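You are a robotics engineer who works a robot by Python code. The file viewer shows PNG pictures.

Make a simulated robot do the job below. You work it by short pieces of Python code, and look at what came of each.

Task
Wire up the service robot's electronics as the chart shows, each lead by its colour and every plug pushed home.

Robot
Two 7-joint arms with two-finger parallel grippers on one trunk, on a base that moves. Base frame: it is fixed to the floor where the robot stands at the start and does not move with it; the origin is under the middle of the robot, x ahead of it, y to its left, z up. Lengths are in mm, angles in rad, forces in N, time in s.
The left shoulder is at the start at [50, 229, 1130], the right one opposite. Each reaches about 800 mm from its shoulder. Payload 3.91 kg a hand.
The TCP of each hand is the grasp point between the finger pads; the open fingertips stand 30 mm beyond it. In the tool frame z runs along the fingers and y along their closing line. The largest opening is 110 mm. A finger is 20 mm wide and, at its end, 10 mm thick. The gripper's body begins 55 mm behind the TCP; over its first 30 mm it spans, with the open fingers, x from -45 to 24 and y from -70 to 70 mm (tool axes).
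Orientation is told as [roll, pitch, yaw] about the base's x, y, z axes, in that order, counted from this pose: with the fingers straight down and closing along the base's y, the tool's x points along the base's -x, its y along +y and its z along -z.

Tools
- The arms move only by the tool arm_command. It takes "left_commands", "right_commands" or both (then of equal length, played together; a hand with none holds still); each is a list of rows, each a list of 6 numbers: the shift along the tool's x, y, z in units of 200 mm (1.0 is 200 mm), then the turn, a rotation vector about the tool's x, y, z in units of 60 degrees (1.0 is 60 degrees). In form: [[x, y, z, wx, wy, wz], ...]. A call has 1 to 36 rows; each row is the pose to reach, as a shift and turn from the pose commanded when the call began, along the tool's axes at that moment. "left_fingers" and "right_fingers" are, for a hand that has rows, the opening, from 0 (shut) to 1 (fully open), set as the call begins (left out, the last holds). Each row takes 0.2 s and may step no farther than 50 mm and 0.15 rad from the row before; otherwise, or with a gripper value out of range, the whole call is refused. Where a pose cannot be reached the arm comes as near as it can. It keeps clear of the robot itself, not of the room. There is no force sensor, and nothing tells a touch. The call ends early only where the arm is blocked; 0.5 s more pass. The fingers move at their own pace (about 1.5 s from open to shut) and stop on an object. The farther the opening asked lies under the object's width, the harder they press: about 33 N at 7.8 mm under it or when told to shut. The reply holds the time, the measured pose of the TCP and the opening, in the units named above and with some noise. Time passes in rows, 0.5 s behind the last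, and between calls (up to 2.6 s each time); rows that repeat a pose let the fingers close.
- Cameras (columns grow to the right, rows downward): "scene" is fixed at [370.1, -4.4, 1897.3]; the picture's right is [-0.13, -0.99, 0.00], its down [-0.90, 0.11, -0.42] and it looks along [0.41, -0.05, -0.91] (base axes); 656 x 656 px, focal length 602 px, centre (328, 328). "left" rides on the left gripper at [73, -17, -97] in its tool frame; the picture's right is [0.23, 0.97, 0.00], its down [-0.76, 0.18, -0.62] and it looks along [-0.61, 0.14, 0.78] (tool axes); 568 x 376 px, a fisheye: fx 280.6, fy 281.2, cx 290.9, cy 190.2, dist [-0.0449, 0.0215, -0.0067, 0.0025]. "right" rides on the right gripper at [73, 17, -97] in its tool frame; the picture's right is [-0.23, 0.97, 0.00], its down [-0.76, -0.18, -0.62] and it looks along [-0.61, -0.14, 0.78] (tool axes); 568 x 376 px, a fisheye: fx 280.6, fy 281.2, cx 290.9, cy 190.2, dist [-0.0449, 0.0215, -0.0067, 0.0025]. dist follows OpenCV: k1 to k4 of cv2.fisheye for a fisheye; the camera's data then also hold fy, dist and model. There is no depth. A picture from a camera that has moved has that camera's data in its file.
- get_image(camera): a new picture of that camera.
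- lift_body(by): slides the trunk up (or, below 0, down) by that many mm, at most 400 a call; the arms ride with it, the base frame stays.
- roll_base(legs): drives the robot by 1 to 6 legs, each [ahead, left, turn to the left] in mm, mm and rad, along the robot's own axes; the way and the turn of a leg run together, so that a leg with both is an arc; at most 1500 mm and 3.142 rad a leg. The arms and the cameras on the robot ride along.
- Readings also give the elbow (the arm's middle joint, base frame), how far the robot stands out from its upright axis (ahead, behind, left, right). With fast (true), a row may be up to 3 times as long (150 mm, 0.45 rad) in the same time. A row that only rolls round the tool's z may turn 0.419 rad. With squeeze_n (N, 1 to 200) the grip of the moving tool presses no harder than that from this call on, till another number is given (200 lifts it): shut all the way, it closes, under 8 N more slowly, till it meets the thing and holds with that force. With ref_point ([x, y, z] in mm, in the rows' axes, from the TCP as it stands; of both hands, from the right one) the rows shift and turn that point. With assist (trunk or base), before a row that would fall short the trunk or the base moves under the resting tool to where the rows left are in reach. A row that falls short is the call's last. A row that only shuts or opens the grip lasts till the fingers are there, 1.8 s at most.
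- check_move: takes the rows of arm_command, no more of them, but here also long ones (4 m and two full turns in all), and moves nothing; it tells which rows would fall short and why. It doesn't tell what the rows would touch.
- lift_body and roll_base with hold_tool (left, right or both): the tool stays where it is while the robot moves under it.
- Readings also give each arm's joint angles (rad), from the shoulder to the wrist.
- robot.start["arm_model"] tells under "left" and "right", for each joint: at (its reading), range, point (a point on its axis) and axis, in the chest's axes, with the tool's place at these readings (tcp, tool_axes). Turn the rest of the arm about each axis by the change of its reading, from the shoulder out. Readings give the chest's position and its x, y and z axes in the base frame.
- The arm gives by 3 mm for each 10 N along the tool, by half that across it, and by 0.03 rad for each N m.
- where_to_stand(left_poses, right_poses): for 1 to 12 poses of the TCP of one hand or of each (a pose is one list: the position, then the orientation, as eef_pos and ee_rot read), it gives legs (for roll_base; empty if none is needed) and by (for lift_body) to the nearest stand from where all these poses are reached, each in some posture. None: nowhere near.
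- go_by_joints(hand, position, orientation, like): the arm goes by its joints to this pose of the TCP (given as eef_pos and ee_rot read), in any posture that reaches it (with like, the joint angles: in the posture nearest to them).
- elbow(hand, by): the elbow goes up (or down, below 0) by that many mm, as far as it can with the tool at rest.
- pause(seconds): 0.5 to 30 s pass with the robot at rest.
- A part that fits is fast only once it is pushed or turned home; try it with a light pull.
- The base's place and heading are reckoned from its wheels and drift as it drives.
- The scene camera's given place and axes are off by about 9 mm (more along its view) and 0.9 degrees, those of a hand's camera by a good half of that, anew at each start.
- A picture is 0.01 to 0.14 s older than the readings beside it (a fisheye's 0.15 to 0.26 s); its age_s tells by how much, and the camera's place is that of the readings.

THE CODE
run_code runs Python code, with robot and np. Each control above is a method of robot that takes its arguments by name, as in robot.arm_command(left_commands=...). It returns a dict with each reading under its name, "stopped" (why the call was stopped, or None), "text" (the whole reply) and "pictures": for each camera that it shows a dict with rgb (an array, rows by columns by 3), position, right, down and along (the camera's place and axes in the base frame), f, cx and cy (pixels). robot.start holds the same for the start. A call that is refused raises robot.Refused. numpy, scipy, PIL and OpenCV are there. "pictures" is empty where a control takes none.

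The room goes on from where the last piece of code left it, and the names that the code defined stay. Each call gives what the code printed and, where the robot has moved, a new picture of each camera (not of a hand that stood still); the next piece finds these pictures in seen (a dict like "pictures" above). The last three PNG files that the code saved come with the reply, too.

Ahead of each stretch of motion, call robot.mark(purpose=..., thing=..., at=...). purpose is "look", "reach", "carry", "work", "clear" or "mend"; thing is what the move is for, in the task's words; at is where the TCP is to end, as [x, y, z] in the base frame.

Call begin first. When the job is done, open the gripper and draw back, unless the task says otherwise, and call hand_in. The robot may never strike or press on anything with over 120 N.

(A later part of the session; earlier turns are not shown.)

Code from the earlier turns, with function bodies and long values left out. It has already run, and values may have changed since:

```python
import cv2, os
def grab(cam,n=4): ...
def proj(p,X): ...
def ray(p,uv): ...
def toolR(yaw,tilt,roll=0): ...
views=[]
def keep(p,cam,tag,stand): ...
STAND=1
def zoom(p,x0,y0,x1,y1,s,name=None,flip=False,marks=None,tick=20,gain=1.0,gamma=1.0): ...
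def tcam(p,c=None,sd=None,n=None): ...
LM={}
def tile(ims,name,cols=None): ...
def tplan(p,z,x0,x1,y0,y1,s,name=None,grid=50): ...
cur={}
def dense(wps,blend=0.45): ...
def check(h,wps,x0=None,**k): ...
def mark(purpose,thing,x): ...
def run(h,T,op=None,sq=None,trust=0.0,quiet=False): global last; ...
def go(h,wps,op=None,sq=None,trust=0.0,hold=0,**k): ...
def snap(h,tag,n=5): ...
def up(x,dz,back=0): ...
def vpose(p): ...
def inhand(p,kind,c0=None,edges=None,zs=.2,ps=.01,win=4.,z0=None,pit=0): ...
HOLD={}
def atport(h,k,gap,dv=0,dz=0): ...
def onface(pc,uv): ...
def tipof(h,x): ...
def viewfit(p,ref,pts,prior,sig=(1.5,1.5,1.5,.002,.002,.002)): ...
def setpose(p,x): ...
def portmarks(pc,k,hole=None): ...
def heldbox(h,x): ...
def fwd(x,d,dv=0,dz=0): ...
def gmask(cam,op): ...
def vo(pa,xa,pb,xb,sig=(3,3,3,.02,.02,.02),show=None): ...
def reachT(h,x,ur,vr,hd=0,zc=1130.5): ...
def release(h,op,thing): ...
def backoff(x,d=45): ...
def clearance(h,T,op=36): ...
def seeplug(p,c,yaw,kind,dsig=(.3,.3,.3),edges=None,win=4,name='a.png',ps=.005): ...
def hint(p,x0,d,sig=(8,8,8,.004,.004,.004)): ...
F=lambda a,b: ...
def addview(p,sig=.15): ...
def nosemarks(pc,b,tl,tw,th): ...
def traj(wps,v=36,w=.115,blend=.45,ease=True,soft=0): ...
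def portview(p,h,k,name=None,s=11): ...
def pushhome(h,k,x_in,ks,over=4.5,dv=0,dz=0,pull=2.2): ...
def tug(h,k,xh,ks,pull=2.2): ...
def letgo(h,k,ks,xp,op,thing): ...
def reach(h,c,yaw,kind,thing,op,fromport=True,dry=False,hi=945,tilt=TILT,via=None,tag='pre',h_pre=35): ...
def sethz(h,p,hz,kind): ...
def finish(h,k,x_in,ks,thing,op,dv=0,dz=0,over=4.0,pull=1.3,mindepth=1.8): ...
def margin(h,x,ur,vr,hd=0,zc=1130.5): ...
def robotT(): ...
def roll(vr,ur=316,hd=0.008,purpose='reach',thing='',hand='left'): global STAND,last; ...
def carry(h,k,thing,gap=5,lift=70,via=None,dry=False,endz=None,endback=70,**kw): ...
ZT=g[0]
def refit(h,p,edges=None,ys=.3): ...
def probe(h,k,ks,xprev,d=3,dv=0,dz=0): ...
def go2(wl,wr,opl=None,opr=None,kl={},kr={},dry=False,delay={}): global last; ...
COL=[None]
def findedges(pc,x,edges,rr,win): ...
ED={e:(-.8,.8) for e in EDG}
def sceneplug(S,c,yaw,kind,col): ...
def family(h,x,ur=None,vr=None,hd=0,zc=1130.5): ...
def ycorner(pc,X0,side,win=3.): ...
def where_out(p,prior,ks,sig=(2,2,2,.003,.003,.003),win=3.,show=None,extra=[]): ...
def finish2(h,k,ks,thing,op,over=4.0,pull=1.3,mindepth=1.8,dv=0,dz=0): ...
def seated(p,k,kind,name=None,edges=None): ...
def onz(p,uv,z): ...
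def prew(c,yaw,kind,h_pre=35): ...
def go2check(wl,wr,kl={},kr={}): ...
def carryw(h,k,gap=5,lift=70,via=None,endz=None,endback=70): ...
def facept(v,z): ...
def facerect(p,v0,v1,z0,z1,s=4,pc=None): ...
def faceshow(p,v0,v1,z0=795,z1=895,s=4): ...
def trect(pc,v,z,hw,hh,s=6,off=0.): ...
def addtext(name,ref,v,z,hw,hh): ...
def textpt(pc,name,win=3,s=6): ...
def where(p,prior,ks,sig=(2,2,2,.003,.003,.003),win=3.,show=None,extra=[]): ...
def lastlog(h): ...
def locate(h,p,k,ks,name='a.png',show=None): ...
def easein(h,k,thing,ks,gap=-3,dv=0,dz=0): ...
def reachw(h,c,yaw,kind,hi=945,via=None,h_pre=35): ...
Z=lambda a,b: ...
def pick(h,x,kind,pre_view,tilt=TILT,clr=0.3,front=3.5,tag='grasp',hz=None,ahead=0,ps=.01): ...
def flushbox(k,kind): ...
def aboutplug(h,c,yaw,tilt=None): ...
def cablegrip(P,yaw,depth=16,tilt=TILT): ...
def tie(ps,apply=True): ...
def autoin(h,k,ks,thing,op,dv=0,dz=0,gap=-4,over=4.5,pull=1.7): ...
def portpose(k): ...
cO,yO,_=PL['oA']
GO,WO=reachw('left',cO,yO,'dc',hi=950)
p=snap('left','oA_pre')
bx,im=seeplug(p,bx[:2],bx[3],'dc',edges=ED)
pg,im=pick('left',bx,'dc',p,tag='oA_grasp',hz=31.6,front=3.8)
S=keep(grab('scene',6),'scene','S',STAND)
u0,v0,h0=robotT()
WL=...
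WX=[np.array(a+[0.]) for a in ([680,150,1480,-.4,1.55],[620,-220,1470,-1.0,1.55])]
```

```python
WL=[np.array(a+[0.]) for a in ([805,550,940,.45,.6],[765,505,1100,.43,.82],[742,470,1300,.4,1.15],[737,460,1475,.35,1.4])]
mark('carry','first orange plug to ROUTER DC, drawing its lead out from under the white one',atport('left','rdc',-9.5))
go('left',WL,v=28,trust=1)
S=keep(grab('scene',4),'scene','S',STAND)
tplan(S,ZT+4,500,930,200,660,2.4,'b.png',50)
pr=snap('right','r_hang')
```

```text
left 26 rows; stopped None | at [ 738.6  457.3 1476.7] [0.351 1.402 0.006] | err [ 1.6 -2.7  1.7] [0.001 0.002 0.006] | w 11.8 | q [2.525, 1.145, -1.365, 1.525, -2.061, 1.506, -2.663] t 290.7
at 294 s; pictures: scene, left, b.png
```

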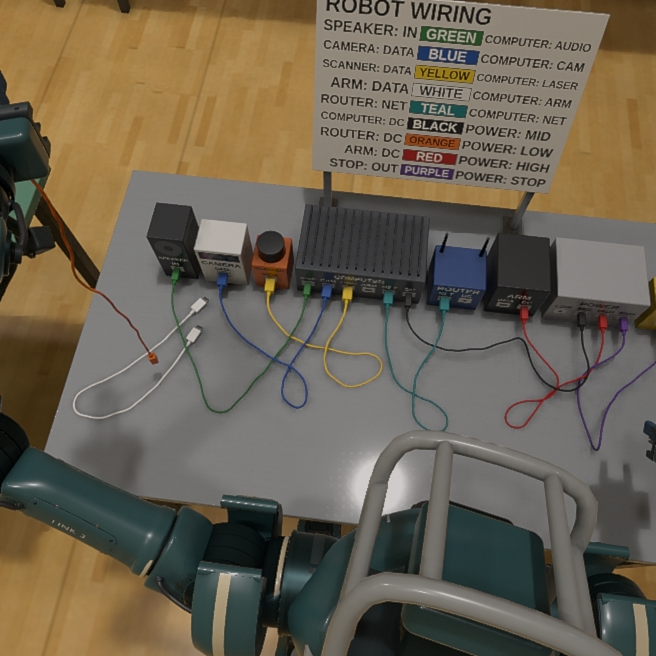

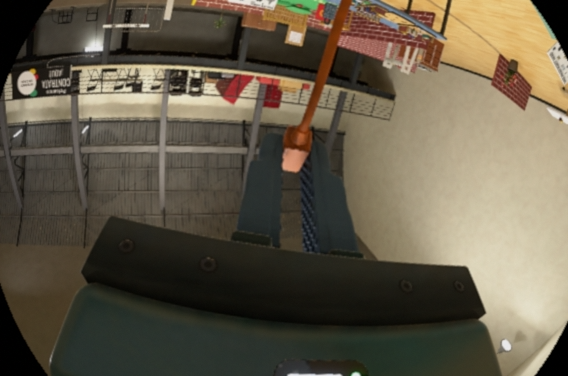

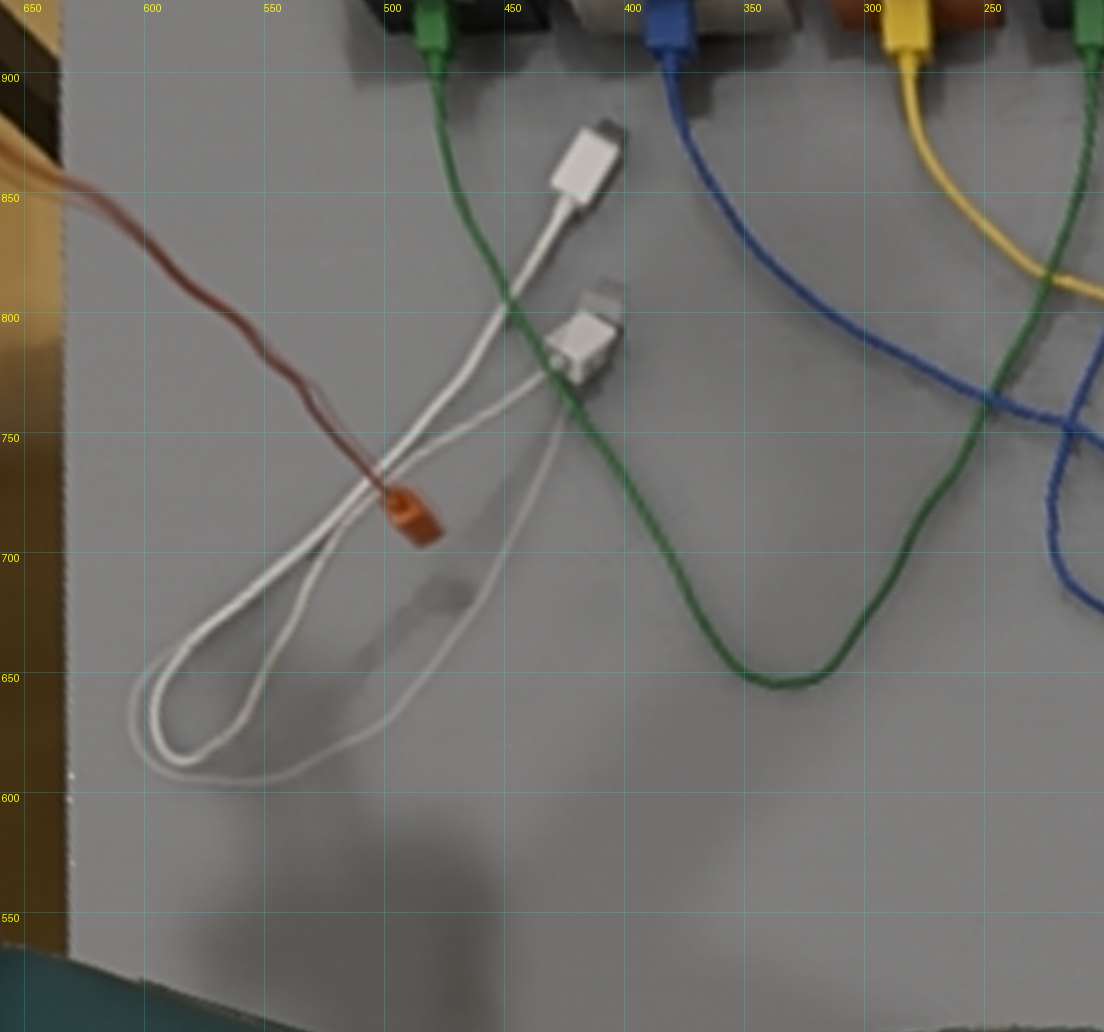

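```python
S=keep(grab('scene',4),'scene','S',STAND)
im1=tplan(S,ZT+4,500,930,250,660,2.2,None,50)
pr=snap('right','r_hang')
im2=zoom(pr,400,0,568,160,6,None,True)
tile([im1,im2],'b.png'); print(type(im1))
```

```text
<class 'PIL.Image.Image'>
at 295 s; pictures: none, as the robot has not moved
```

View /tmp/b.png

```text
The path /tmp/b.png does not exist. Please provide a valid path.
```

```python
import os; print(os.getcwd())
im1.save('a.png'); im2.save('c.png')
```

```text
/workdir/runs/start0
at 295 s; pictures: a.png, c.png
```

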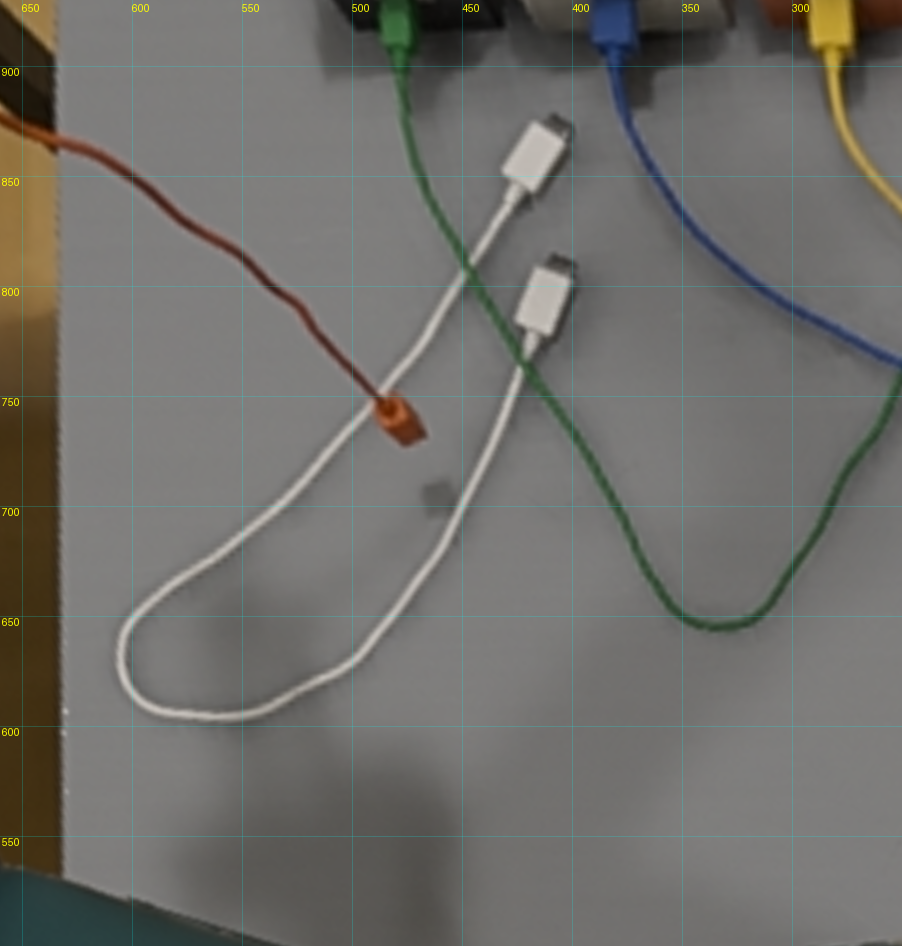

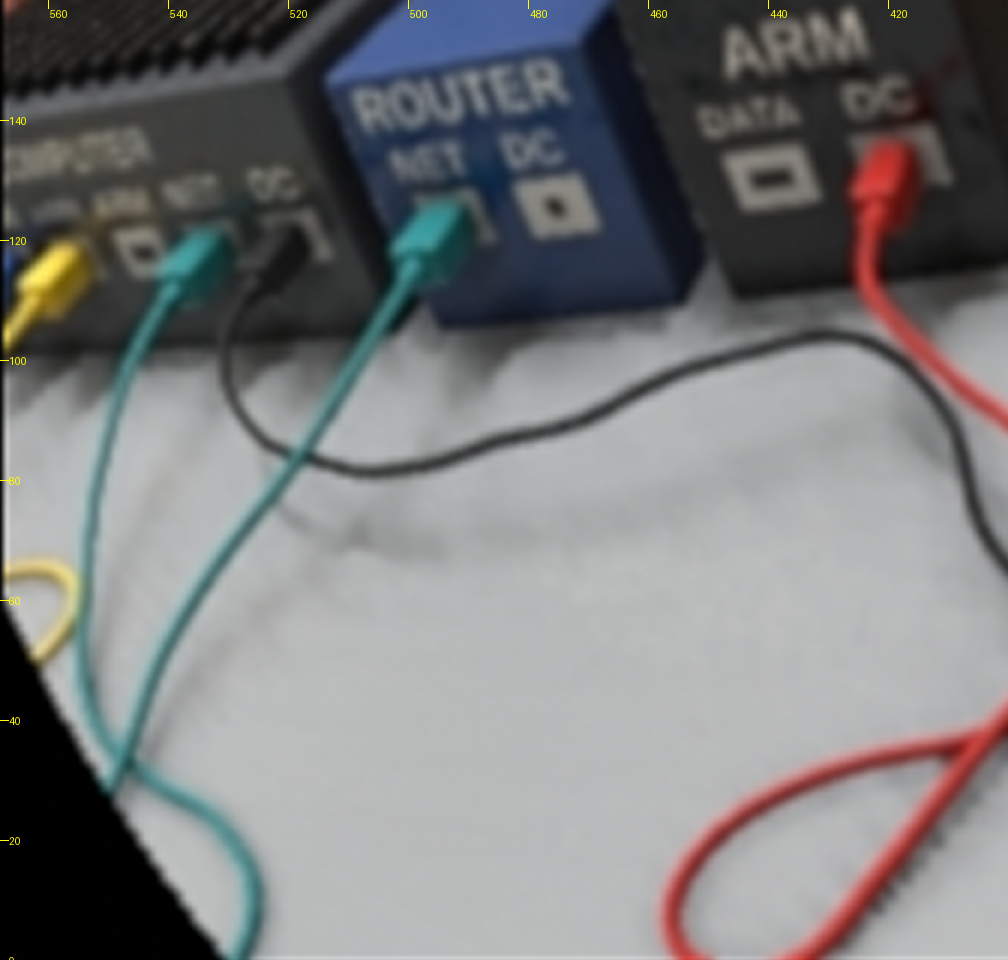

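```python
def hangpose(u,v,z,yaw,tilt):
    d=np.interp(tilt,[.56,1.4],[48,15]); return np.array([u+d*np.cos(yaw),v+d*np.sin(yaw),z,yaw,tilt,0])
WX=[hangpose(630,280,1505,-.15,1.4),hangpose(590,-50,1505,-.75,1.4),hangpose(590,-255,1470,-.95,1.4)]
check('left',WX,v=36)
T1=atport('left','rdc',7); e=up(T1,50,70); e[1]+=18; e[3]=-.05
WD=[hangpose(593,-248,1432,-.95,1.36),hangpose(628,-160,1345,-.8,1.12),hangpose(660,-60,1245,-.6,.82),hangpose(680,15,1140,-.45,.62),hangpose(720,0,1020,-.3,.57),e,up(T1,1,25),T1]
check('left',WX+WD,v=36)
print(len(traj([WX[-1]]+WD,v=30,blend=.45,soft=4)))
clearance('left',traj([WX[-1]]+WD,v=30,blend=.45,soft=4),12)
# black lead height in front of the free sockets
def tri(p1,uv1,p2,uv2):
    A=np.zeros((3,3));b=np.zeros(3);o=[]
    for p,uv in((p1,uv1),(p2,uv2)):
        pc=tcam(p); d=np.array(ray(pc,np.array([uv],float))).reshape(-1)[-3:]; d/=np.linalg.norm(d); M=np.eye(3)-np.outer(d,d); A+=M; b+=M@pc['position']
    return np.linalg.solve(A,b)
im1=tplan(S,ZT+4,740,930,-380,30,3.4,None,50); im1.save('a.png')
for z in (4,15,25,35):
    print(z,[onz(pr,(568-a/6,160-b/6),ZT+z)[:2].round(0) for a,b in [(370,471),(500,440),(600,410),(700,365),(820,334),(900,360),(960,450)]])
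```

```text
23 rows: every row is in reach
36 rows: every row is in reach
33
to faces [999 999 999 999 999 999 999 999 999 999 999 999 999 999 999 999 999 999 999 999 999 112 104  95  83  67  49  33  24  21  20  20  20] | body over table 82 | tips [645 623 598 575 554 533 512 491 470 448 427 404 381 358 333 307 279 252 225 198 173 149 126 104  81  60  43  36  34  34  34  34  34]
4 [array([847., -55.]), array([ 860., -100.]), array([ 871., -130.]), array([ 889., -158.]), array([ 898., -194.]), array([ 881., -222.]), array([ 840., -246.])]
15 [array([833., -71.]), array([ 844., -113.]), array([ 855., -142.]), array([ 872., -168.]), array([ 881., -203.]), array([ 865., -230.]), array([ 826., -253.])]
25 [array([819., -85.]), array([ 830., -125.]), array([ 841., -153.]), array([ 857., -178.]), array([ 865., -211.]), array([ 850., -236.]), array([ 813., -258.])]
35 [array([806., -98.]), array([ 817., -137.]), array([ 826., -164.]), array([ 842., -187.]), array([ 850., -219.]), array([ 835., -243.]), array([ 800., -264.])]
at 295 s; pictures: scene, a.png
```

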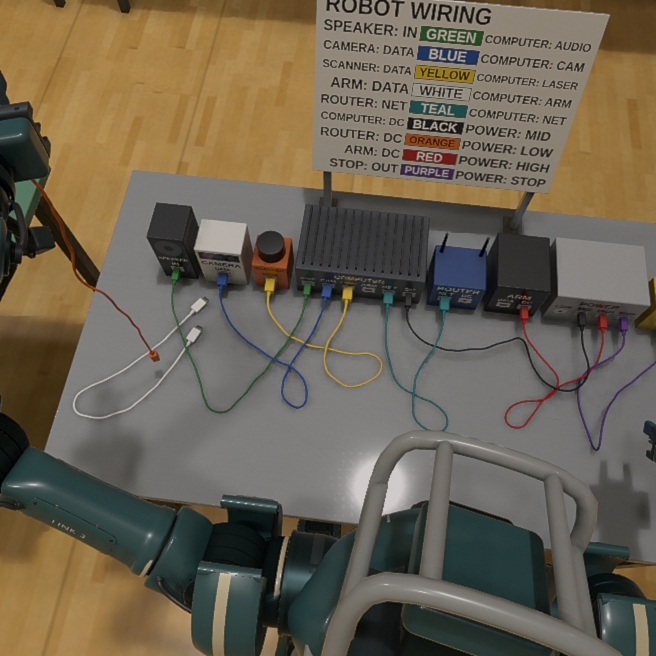

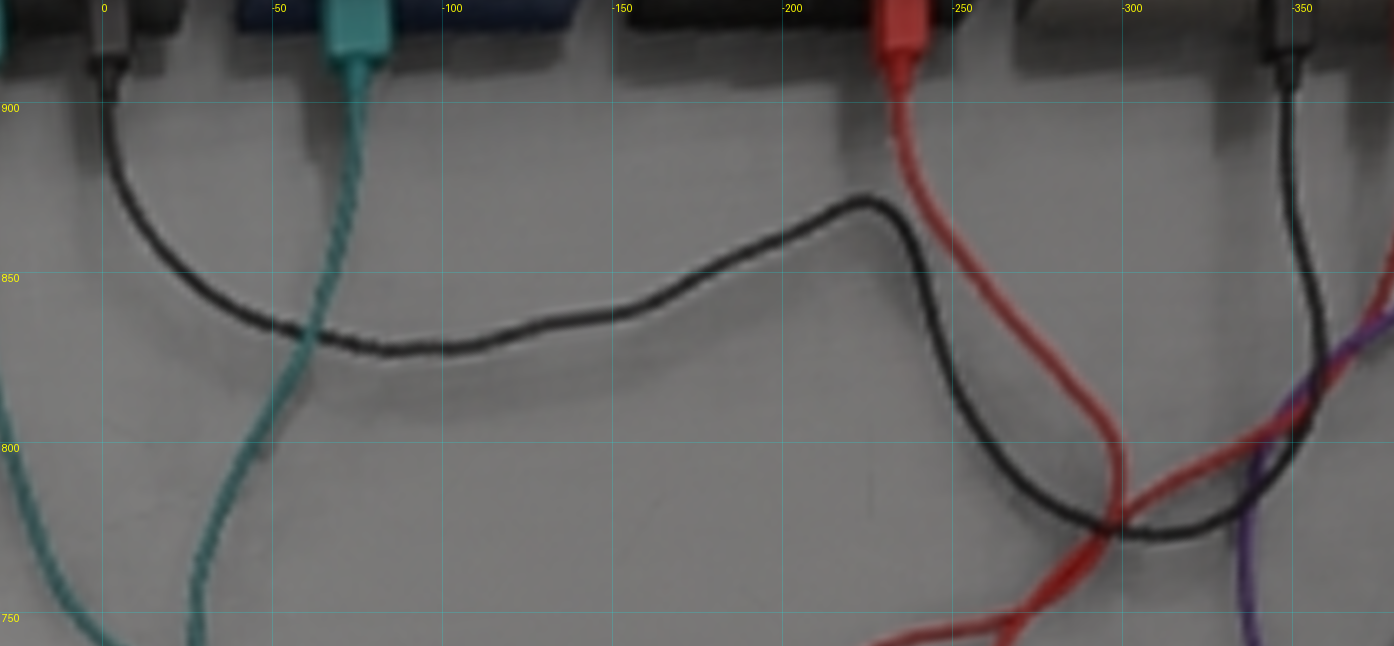

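```python
T=traj([cur['left']]+WX,v=36)
# gentle start and stop against swinging
D=dense([cur['left']]+WX,.45); d=np.diff(D,axis=0); s=np.r_[0,np.cumsum(np.maximum(np.linalg.norm(d[:,:3],axis=1)/36,np.linalg.norm(d[:,3:],axis=1)/.115)+1e-9)]
n=27; k=np.arange(n); sp=np.minimum(1,np.minimum((k+.5)/7.5,(n-k-.5)/7.5)); ss=np.cumsum(sp)/sp.sum()*s[-1]
T=np.array([[np.interp(t,s,D[:,j]) for j in range(6)] for t in ss]); print(np.linalg.norm(np.diff(T[:,:3],axis=0),axis=1).max(),np.linalg.norm(np.diff(T[:,3:],axis=0),axis=1).max())
mark('carry','first orange plug to ROUTER DC',atport('left','rdc',-9.5))
run('left',T,trust=1)
pr=snap('right','r_hang2',1); zoom(pr,284,0,568,200,4,'c.png',True)
```

```text
38.50052861015513 0.08676930838249122
left 27 rows; stopped None | at [ 598.5 -270.  1468.4] [-0.945  1.397  0.001] | err [-0.3 -2.8 -1.6] [ 0.005 -0.003  0.001] | w 11.8 | q [2.555, -0.117, -1.203, 1.283, -1.702, 0.963, -2.143] t 300.6
at 301 s; pictures: scene, left, c.png
```

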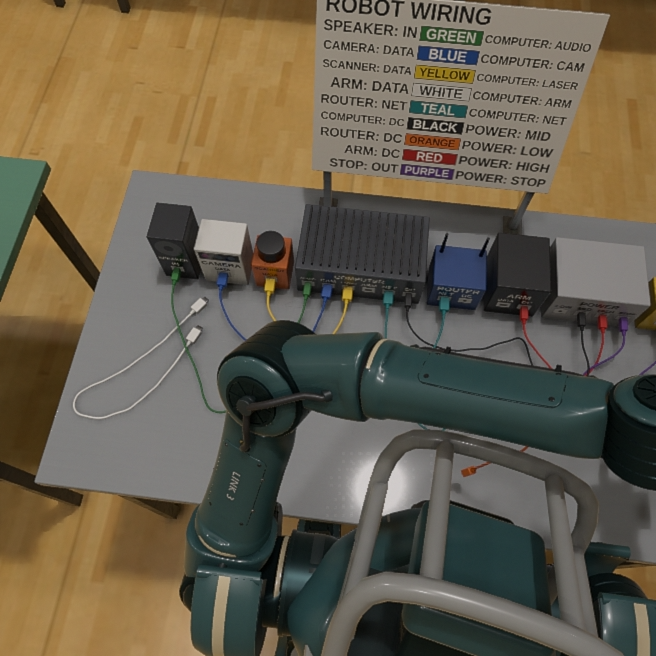

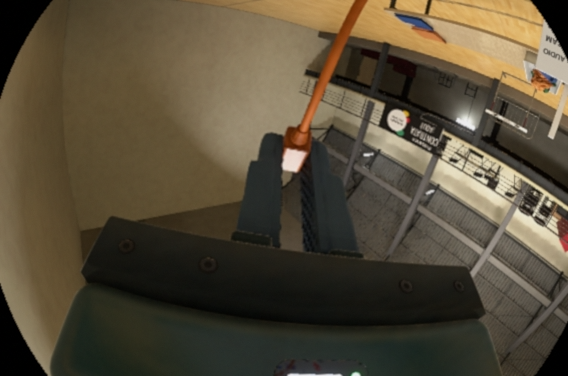

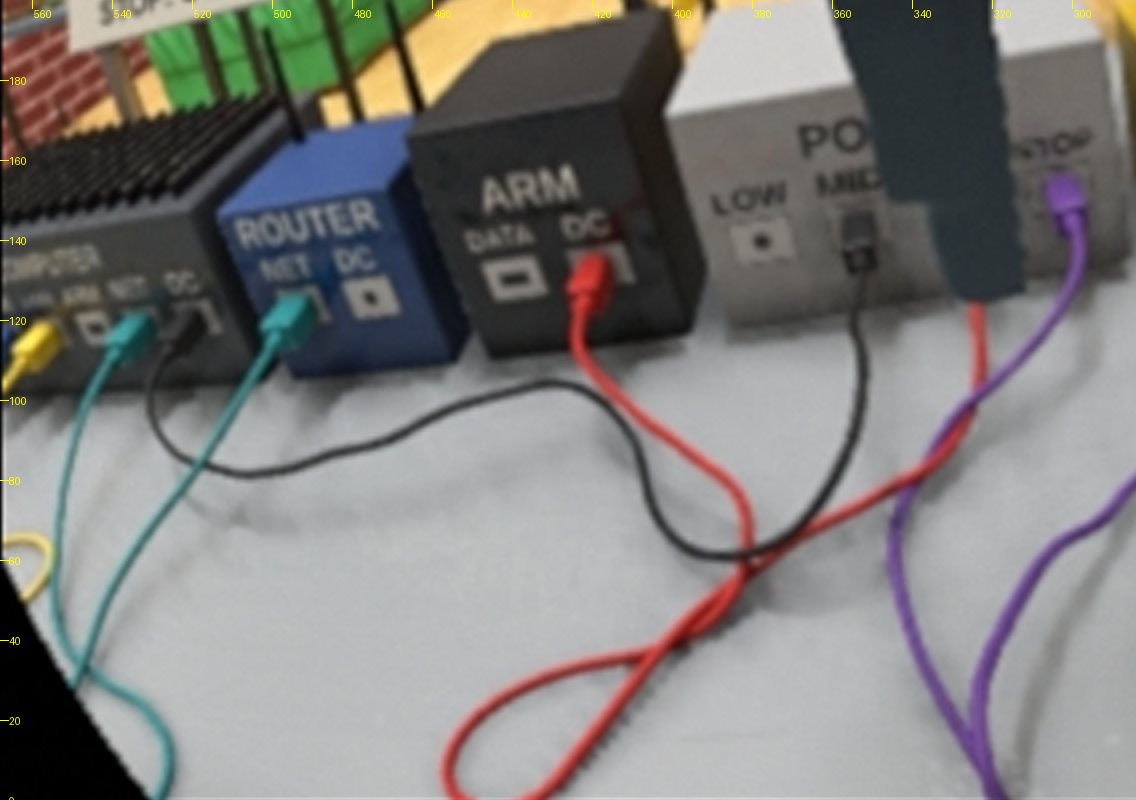

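```python
ims=[]
for i in range(4):
    s_=keep(grab('scene',1),'scene','Sx',STAND); a=s_['rgb'][440:500,430:510].astype(float); m=(a[...,0]-a[...,2]>70)&(a[...,0]-a[...,1]>50)
    m=cv2.morphologyEx(m.astype(np.uint8),cv2.MORPH_OPEN,np.ones((4,4),np.uint8)); yy,xx=np.nonzero(m)
    if len(xx): print(onz(s_,(430+xx.mean()+.5,440+yy.mean()+.5),ZT+52).round(0))
    ims.append(zoom(s_,420,420,540,500,4,None)); views.pop()
tile(ims,'a.png',2)
```

```text
at 305 s; pictures: a.png
```

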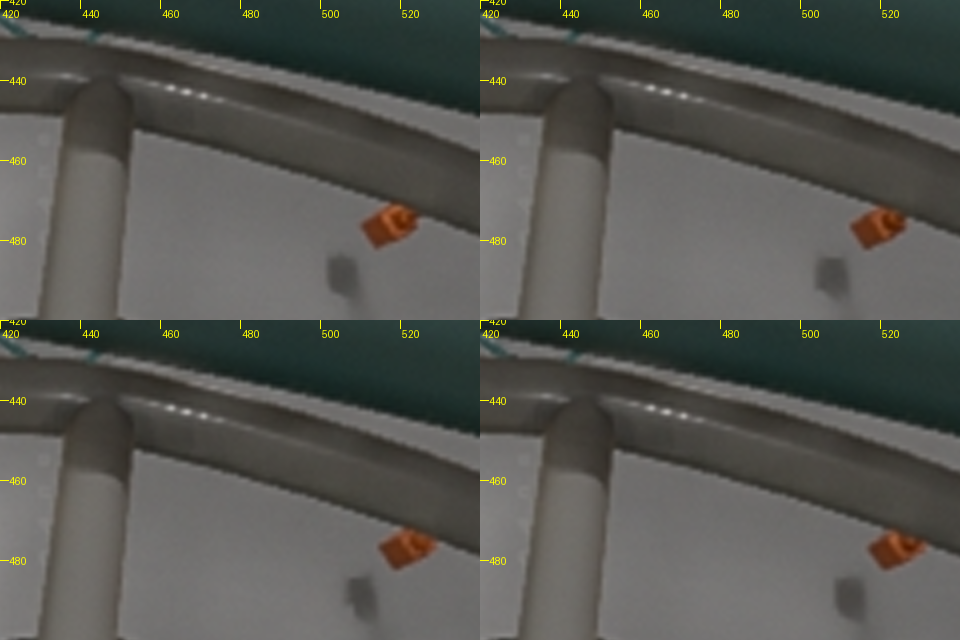

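```python
def watch(n):
    o=[]
    for i in range(n):
        r=robot.get_image(camera='scene'); q=dict(r['pictures']['scene']); q['cam']='scene'; q['stand']=STAND
        a=q['rgb'][440:520,430:580].astype(float); m=(a[...,0]-a[...,2]>60)&(a[...,0]-a[...,1]>45)
        m=cv2.morphologyEx(m.astype(np.uint8),cv2.MORPH_OPEN,np.ones((4,4),np.uint8)); yy,xx=np.nonzero(m)
        if len(xx): o.append(np.r_[r.get('time_s',np.nan),onz(q,(430+xx.mean()+.5,440+yy.mean()+.5),ZT+52)[:2]])
    return np.array(o),q
o,q=watch(40); print(o.round(1).tolist()); zoom(q,420,420,560,520,5,'a.png')
```

```text
[]
at 307 s; pictures: a.png
```

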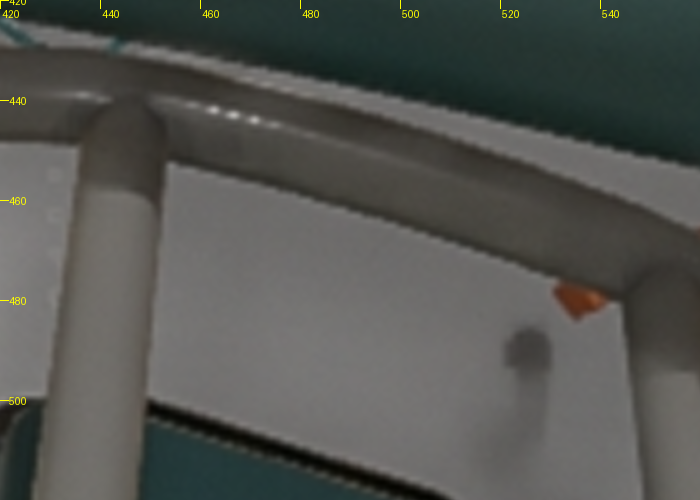

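```python
for px in [(469,471),(518,476),(535,480)]: print(onz(q,px,ZT+52).round(0))
r=robot.get_image(camera='scene'); q=dict(r['pictures']['scene']); q['cam']='scene'; q['stand']=STAND
print(r.keys()); print(onz(q,(525,490),ZT).round(0), onz(S,proj(tcam(S),np.array([703,460,ZT+4]))[0],ZT))
zoom(q,420,420,560,520,5,'a.png')
```

```text
[ 586. -128.  850.]
[ 589. -211.  850.]
[ 586. -240.  850.]
dict_keys(['stopped', 'text', 'taken', 'pictures'])
[ 577. -239.  798.] [704.25599253 461.35723528 798.31063219]
at 307 s; pictures: a.png
```

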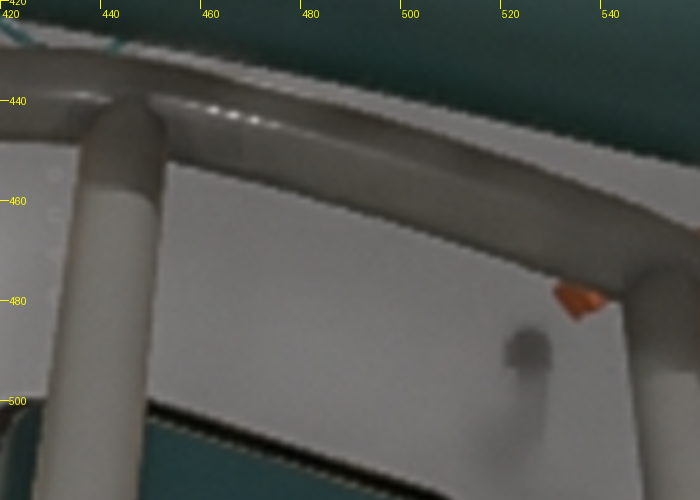

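```python
WD1=[hangpose(598,-228,1420,-.92,1.34),hangpose(626,-150,1342,-.8,1.12),hangpose(658,-60,1245,-.6,.82),hangpose(680,10,1145,-.45,.62)]
check('left',WD1,v=20)
go('left',WD1,v=20,trust=1)
S=keep(grab('scene',2),'scene','S',STAND)
tplan(S,ZT+4,480,930,-420,150,2.2,'a.png',50)
```

```text
24 rows: every row is in reach
left 24 rows; stopped None | at [ 722.1   -9.1 1144.3] [-0.451  0.622  0.002] | err [ 1.   0.7 -0.7] [-0.001  0.002  0.002] | w 11.8 | q [2.208, 0.487, -1.606, 2.046, -1.517, 1.283, -1.963] t 312.5
at 313 s; pictures: scene, left, a.png
```

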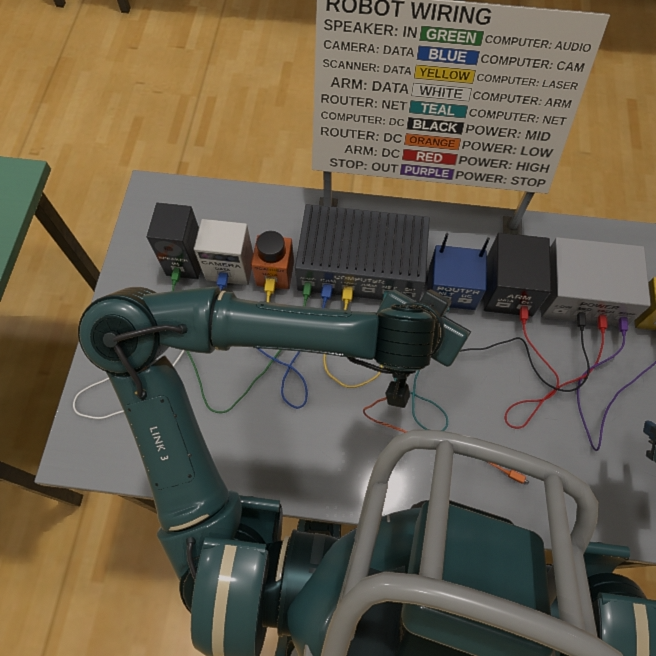

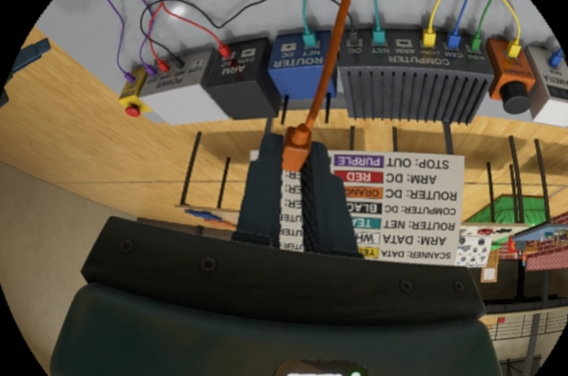

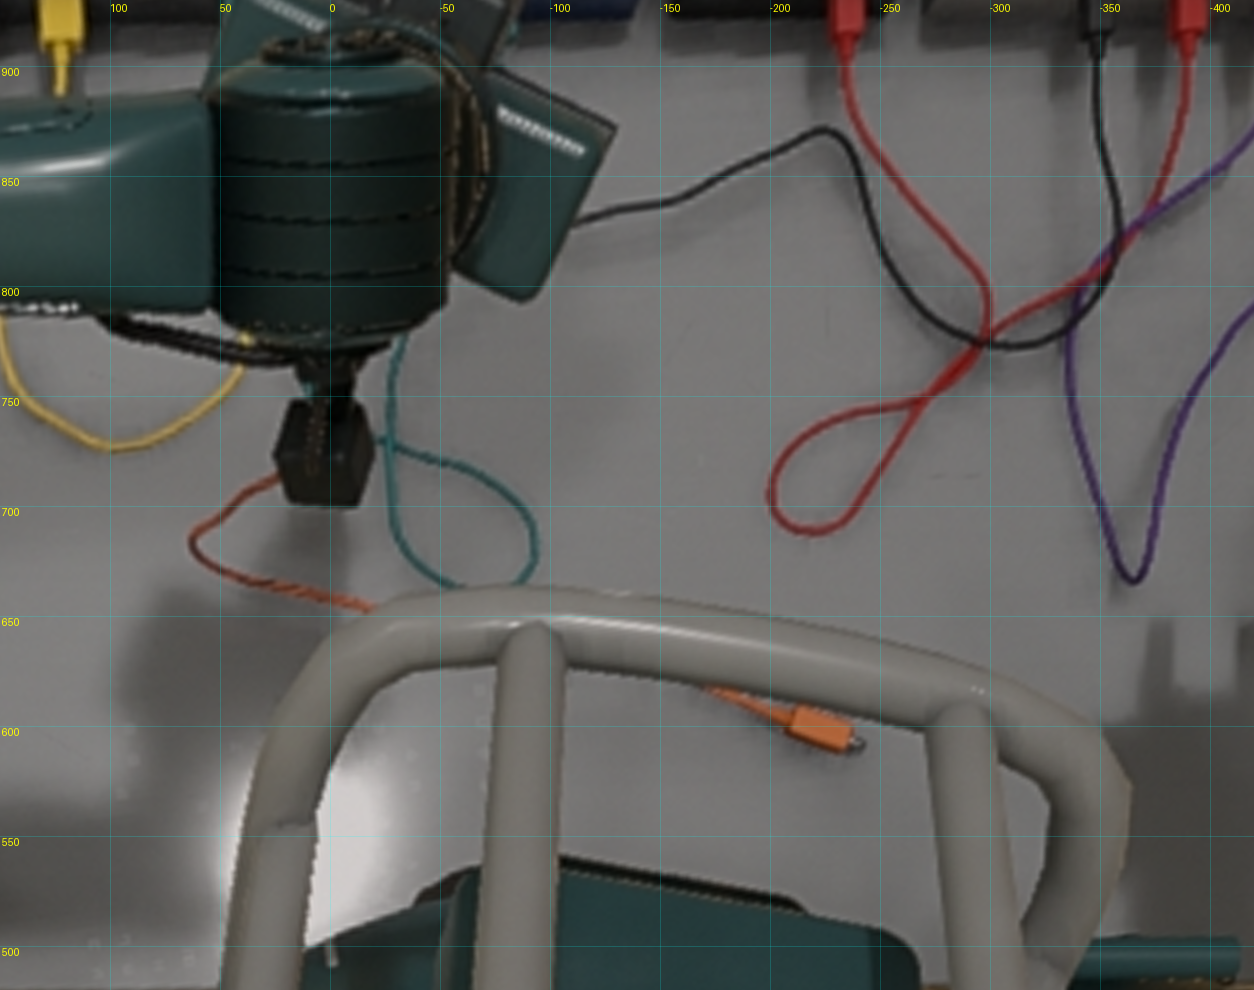

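```python
T1=atport('left','rdc',7,0,2); e=up(T1,52,62); e[1]+=14; e[3]=-.05
WD2=[hangpose(715,-15,1020,-.28,.58),e,up(T1,2,24),T1]
clearance('left',traj([cur['left']]+WD2,v=26,blend=.42,soft=4),12)
go('left',WD2,v=26,blend=.42,soft=4)
p=snap('left','rdc_port')
KS=['carm','adata','#cdcT','#adataT','#adcT']
x=locate('left',p,'rdc',KS)
```

```text
to faces [999 999 999 999 999 999 999 130 104  95  85  73  60  45  31  24  21  20  20  20] | body over table 84 | tips [307 288 265 242 220 197 175 155 136 117  98  78  59  44  38  36  36  36  36  36]
left 20 rows; stopped None | at [ 877.3 -110.3  861.7] [0.003 0.566 0.005] | err [ 0.3 -0.7 -2.8] [-0.004 -0.003  0.005] | w 11.8 | q [1.621, -0.136, -2.004, 1.194, -1.967, 1.094, -1.599] t 316.6
rdc_port [ 876.06 -108.59  861.95] [0.0045 0.5641 0.0026] d [-0.51  2.21  1.45] cdcT[0.94] e-0.1,0.4 adataT[0.99] e0.2,0.1 adcT[0.96] e-0.0,-0.2 carm(24.8x16.6) e0.0,-0.2 adata(25.7x18.3) e-0.1,0.0
rdc_port [ 876.06 -108.58  862.  ] [0.0044 0.5632 0.0026] d [0.01 0.01 0.05] cdcT[0.94] e-0.1,0.4 adataT[0.99] e0.2,0.1 adcT[0.96] e-0.0,-0.2 carm(24.8x16.7) e0.0,-0.2 adata(25.7x18.3) e-0.1,0.0
tip-port [-8.09  0.89 -0.72]
at 317 s; pictures: scene, left, a.png
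```

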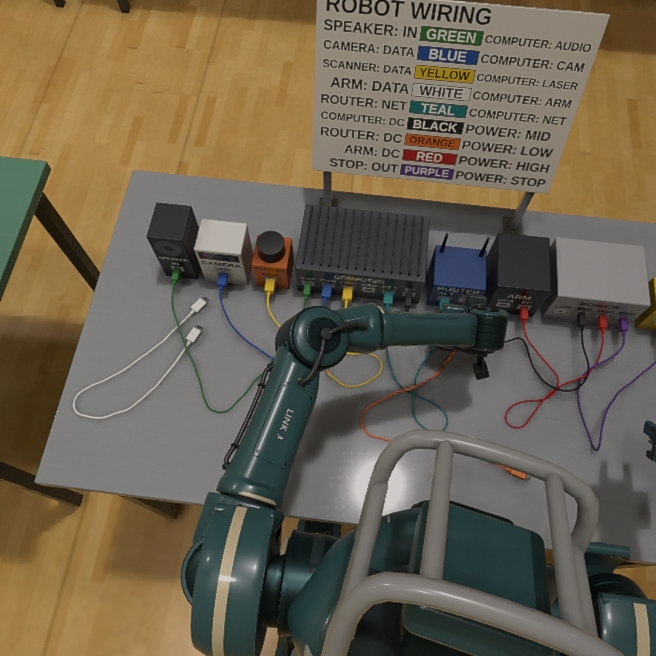

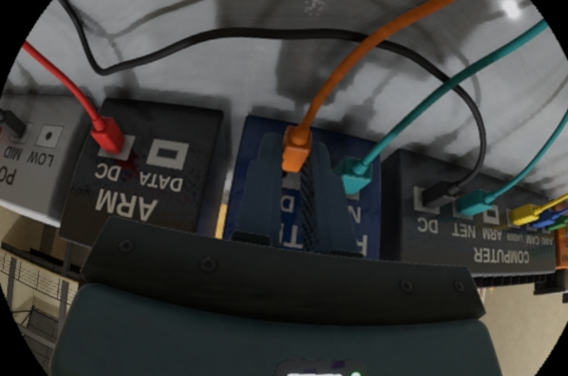

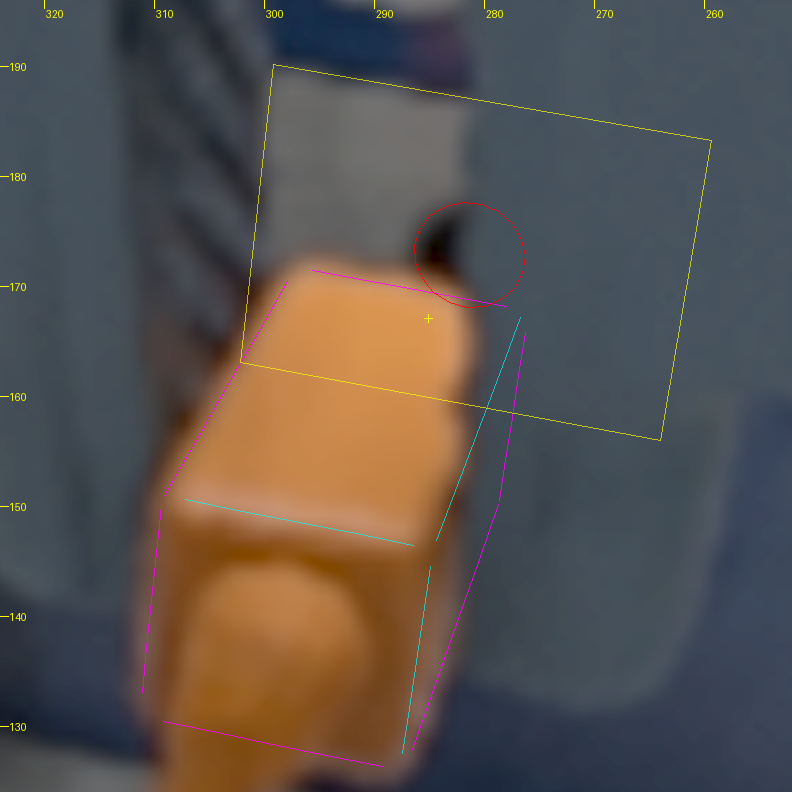

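```python
COL[0]='or'
H2,im=refit('left',p)
COL[0]=None
H3,im3=refit('left',p)
ims=[zoom(v_,268,118,322,180,10,None,True,gain=g_) for v_,g_ in((pg,1.5),(p,1),(views[95],1))]
tile(ims,'a.png'); tile([im,im3],'b.png')
KS=['adata','low*','#cdcT','#carmT','#adataT','#adcT']
x=where(p,cur['left'],KS,sig=(4,4,4,.006,.006,.006)); print(tipof('left',x)-LM['P_rdc'])
```

```text
box [ 889.46 -107.89  836.51] [0.004 0.019 0.003] [28.03 12.51 12.13] | res ft:-0.3 ft:-0.1 rt:-0.4 rt:-0.1 lt:0.0 lt:0.0 rl:0.0 rl:0.0 rb:0.2 rb:0.3
in tool [ 2.28  0.56 28.7 ] was [ 2.04  0.3  28.86] pitch to tool 31.17
box [ 889.15 -107.87  836.51] [0.004 0.021 0.003] [28.04 12.51 12.26] | res ft:-0.4 ft:-0.1 rt:-0.6 rt:-0.3 lt:-0.1 lt:-0.1 rl:0.2 rl:0.1 rb:0.4 rb:0.2
in tool [ 2.54  0.58 28.54] was [ 2.04  0.3  28.86] pitch to tool 31.08
rdc_port [ 876.16 -108.8   862.12] [0.0061 0.5633 0.0052] d [ 0.09 -0.22  0.12] cdcT[0.94] e-0.0,-0.1 carmT[0.93] e0.0,0.1 adataT[0.98] e0.3,0.1 adcT[0.96] e-0.1,-0.1 adata(25.6x18.2) e-0.1,0.0 low*(6.1x6.1) e0.0,0.0
[-7.99191665  0.80794229 -0.59656199]
at 317 s; pictures: a.png, b.png
```

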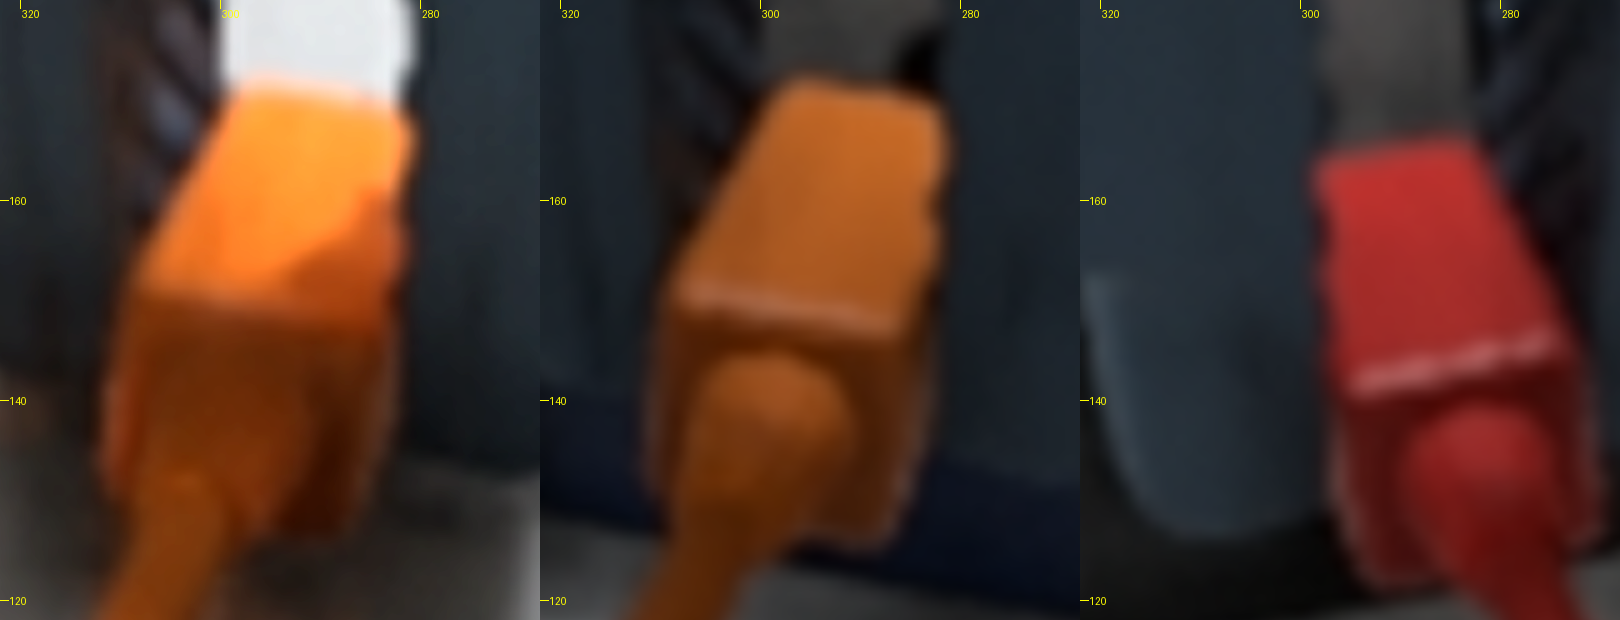

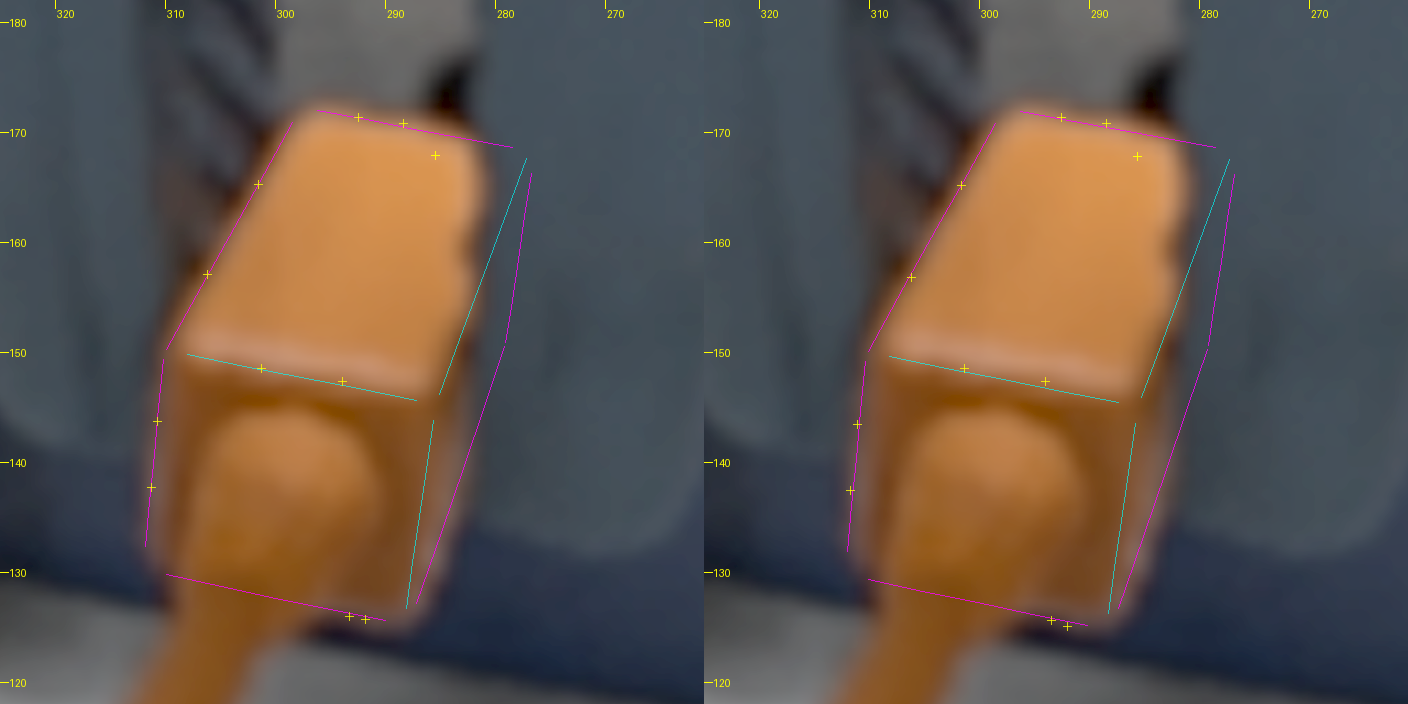

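```python
H=HOLD['left']; a=np.radians(31.9)
H['R']=toolR(0,a).T@np.eye(3); H['c']=np.array([2.15,.35,28.8]); print(H['R'][:,0])
cur['left']=x.copy()
ok,xi=autoin('left','rdc',KS,'first orange plug in ROUTER DC',25)
print(ok)
```

```text
[-0.84897169  0.          0.52843833]
left 8 rows; stopped None | at [ 888.4 -111.5  863.3] [0.009 0.557 0.   ] | err [-0.  -1.9  0.6] [0.001 0.    0.   ] | w 11.8 | q [1.607, -0.152, -1.993, 1.122, -1.939, 1.084, -1.656] t 318.3
rdc_in [ 887.34 -109.66  862.7 ] [ 0.0094  0.5565 -0.0011] d [-1.09  0.85 -0.29] cdcT[0.93] e0.0,-0.0 carmT[0.93] e-0.0,0.0 adataT[0.98] e0.3,0.1 adcT[0.95] e-0.1,-0.1 adata(25.6x18.2) e-0.1,-0.0 low*(6.1x6.3) e0.0,0.0
tip-port [ 2.89 -0.04  0.01] off aim [-1.105 -0.126  0.02   0.002 -0.    -0.001]
left 6 rows; stopped None | at [ 894.8 -111.3  864.5] [0.008 0.549 0.003] | err [-3.7 -1.9  1.8] [ 0.001 -0.008  0.003] | w 11.8 | q [1.597, -0.162, -1.988, 1.075, -1.923, 1.077, -1.696] t 319.6
rdc_home [ 894.22 -109.79  862.74] [0.0118 0.5551 0.0005] d [ 0.28 -0.3   0.06] cdcT[0.93] e-0.0,-0.1 carmT[0.93] e0.0,0.1 adataT[0.98] e0.3,0.1 adcT[0.95] e-0.1,-0.1 adata(25.6x18.2) e-0.1,-0.0 low*(6.1x6.2) e0.0,0.0
HOME tip-port [ 9.73 -0.05 -0.  ] held back [ 4.224  0.359 -0.062 -0.005  0.002 -0.001]
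left 4 rows; stopped None | at [ 894.4 -111.2  864.2] [ 0.006  0.561 -0.003] | err [ 1.9 -1.7  1.5] [-0.001  0.004 -0.003] | w 11.8 | q [1.6, -0.155, -1.993, 1.098, -1.939, 1.072, -1.674] t 320.5
rdc_pull [ 894.09 -109.68  862.68] [ 0.0102  0.5562 -0.0016] d [-0.13  0.11 -0.06] cdcT[0.94] e-0.0,-0.1 carmT[0.93] e0.0,0.1 adataT[0.98] e0.3,0.1 adcT[0.95] e-0.1,-0.1 adata(25.6x18.2) e-0.1,0.0 low*(6.1x6.3) e0.0,0.0
PULL tip-port [ 9.63 -0.05 -0.02] moved [-0.1  -0.01 -0.02] cmd-actual [-1.57   0.209 -0.006 -0.003  0.001  0.002]
left 1 rows; stopped None | at [ 895.5 -108.1  863.3] [ 0.007  0.561 -0.001] | err [3.  1.4 0.6] [-0.     0.004 -0.001] | w 24.7 | q [1.6, -0.152, -1.993, 1.101, -1.941, 1.072, -1.674] t 321.3
rdc_free [ 894.66 -107.49  862.09] [ 0.0102  0.5579 -0.0013] d [ 2.15  1.99 -0.59] cdcT[0.93] e0.0,-0.1 carmT[0.92] e-0.0,0.1 adataT[0.98] e0.3,0.1 adcT[0.95] e-0.1,-0.2 adata(25.6x18.2) e-0.1,0.0 low*(6.3x6.3) e0.0,0.0
sprang [ 0.576  2.196 -0.598  0.     0.002  0.   ]
True
at 321 s; pictures: scene, left, a.png
```

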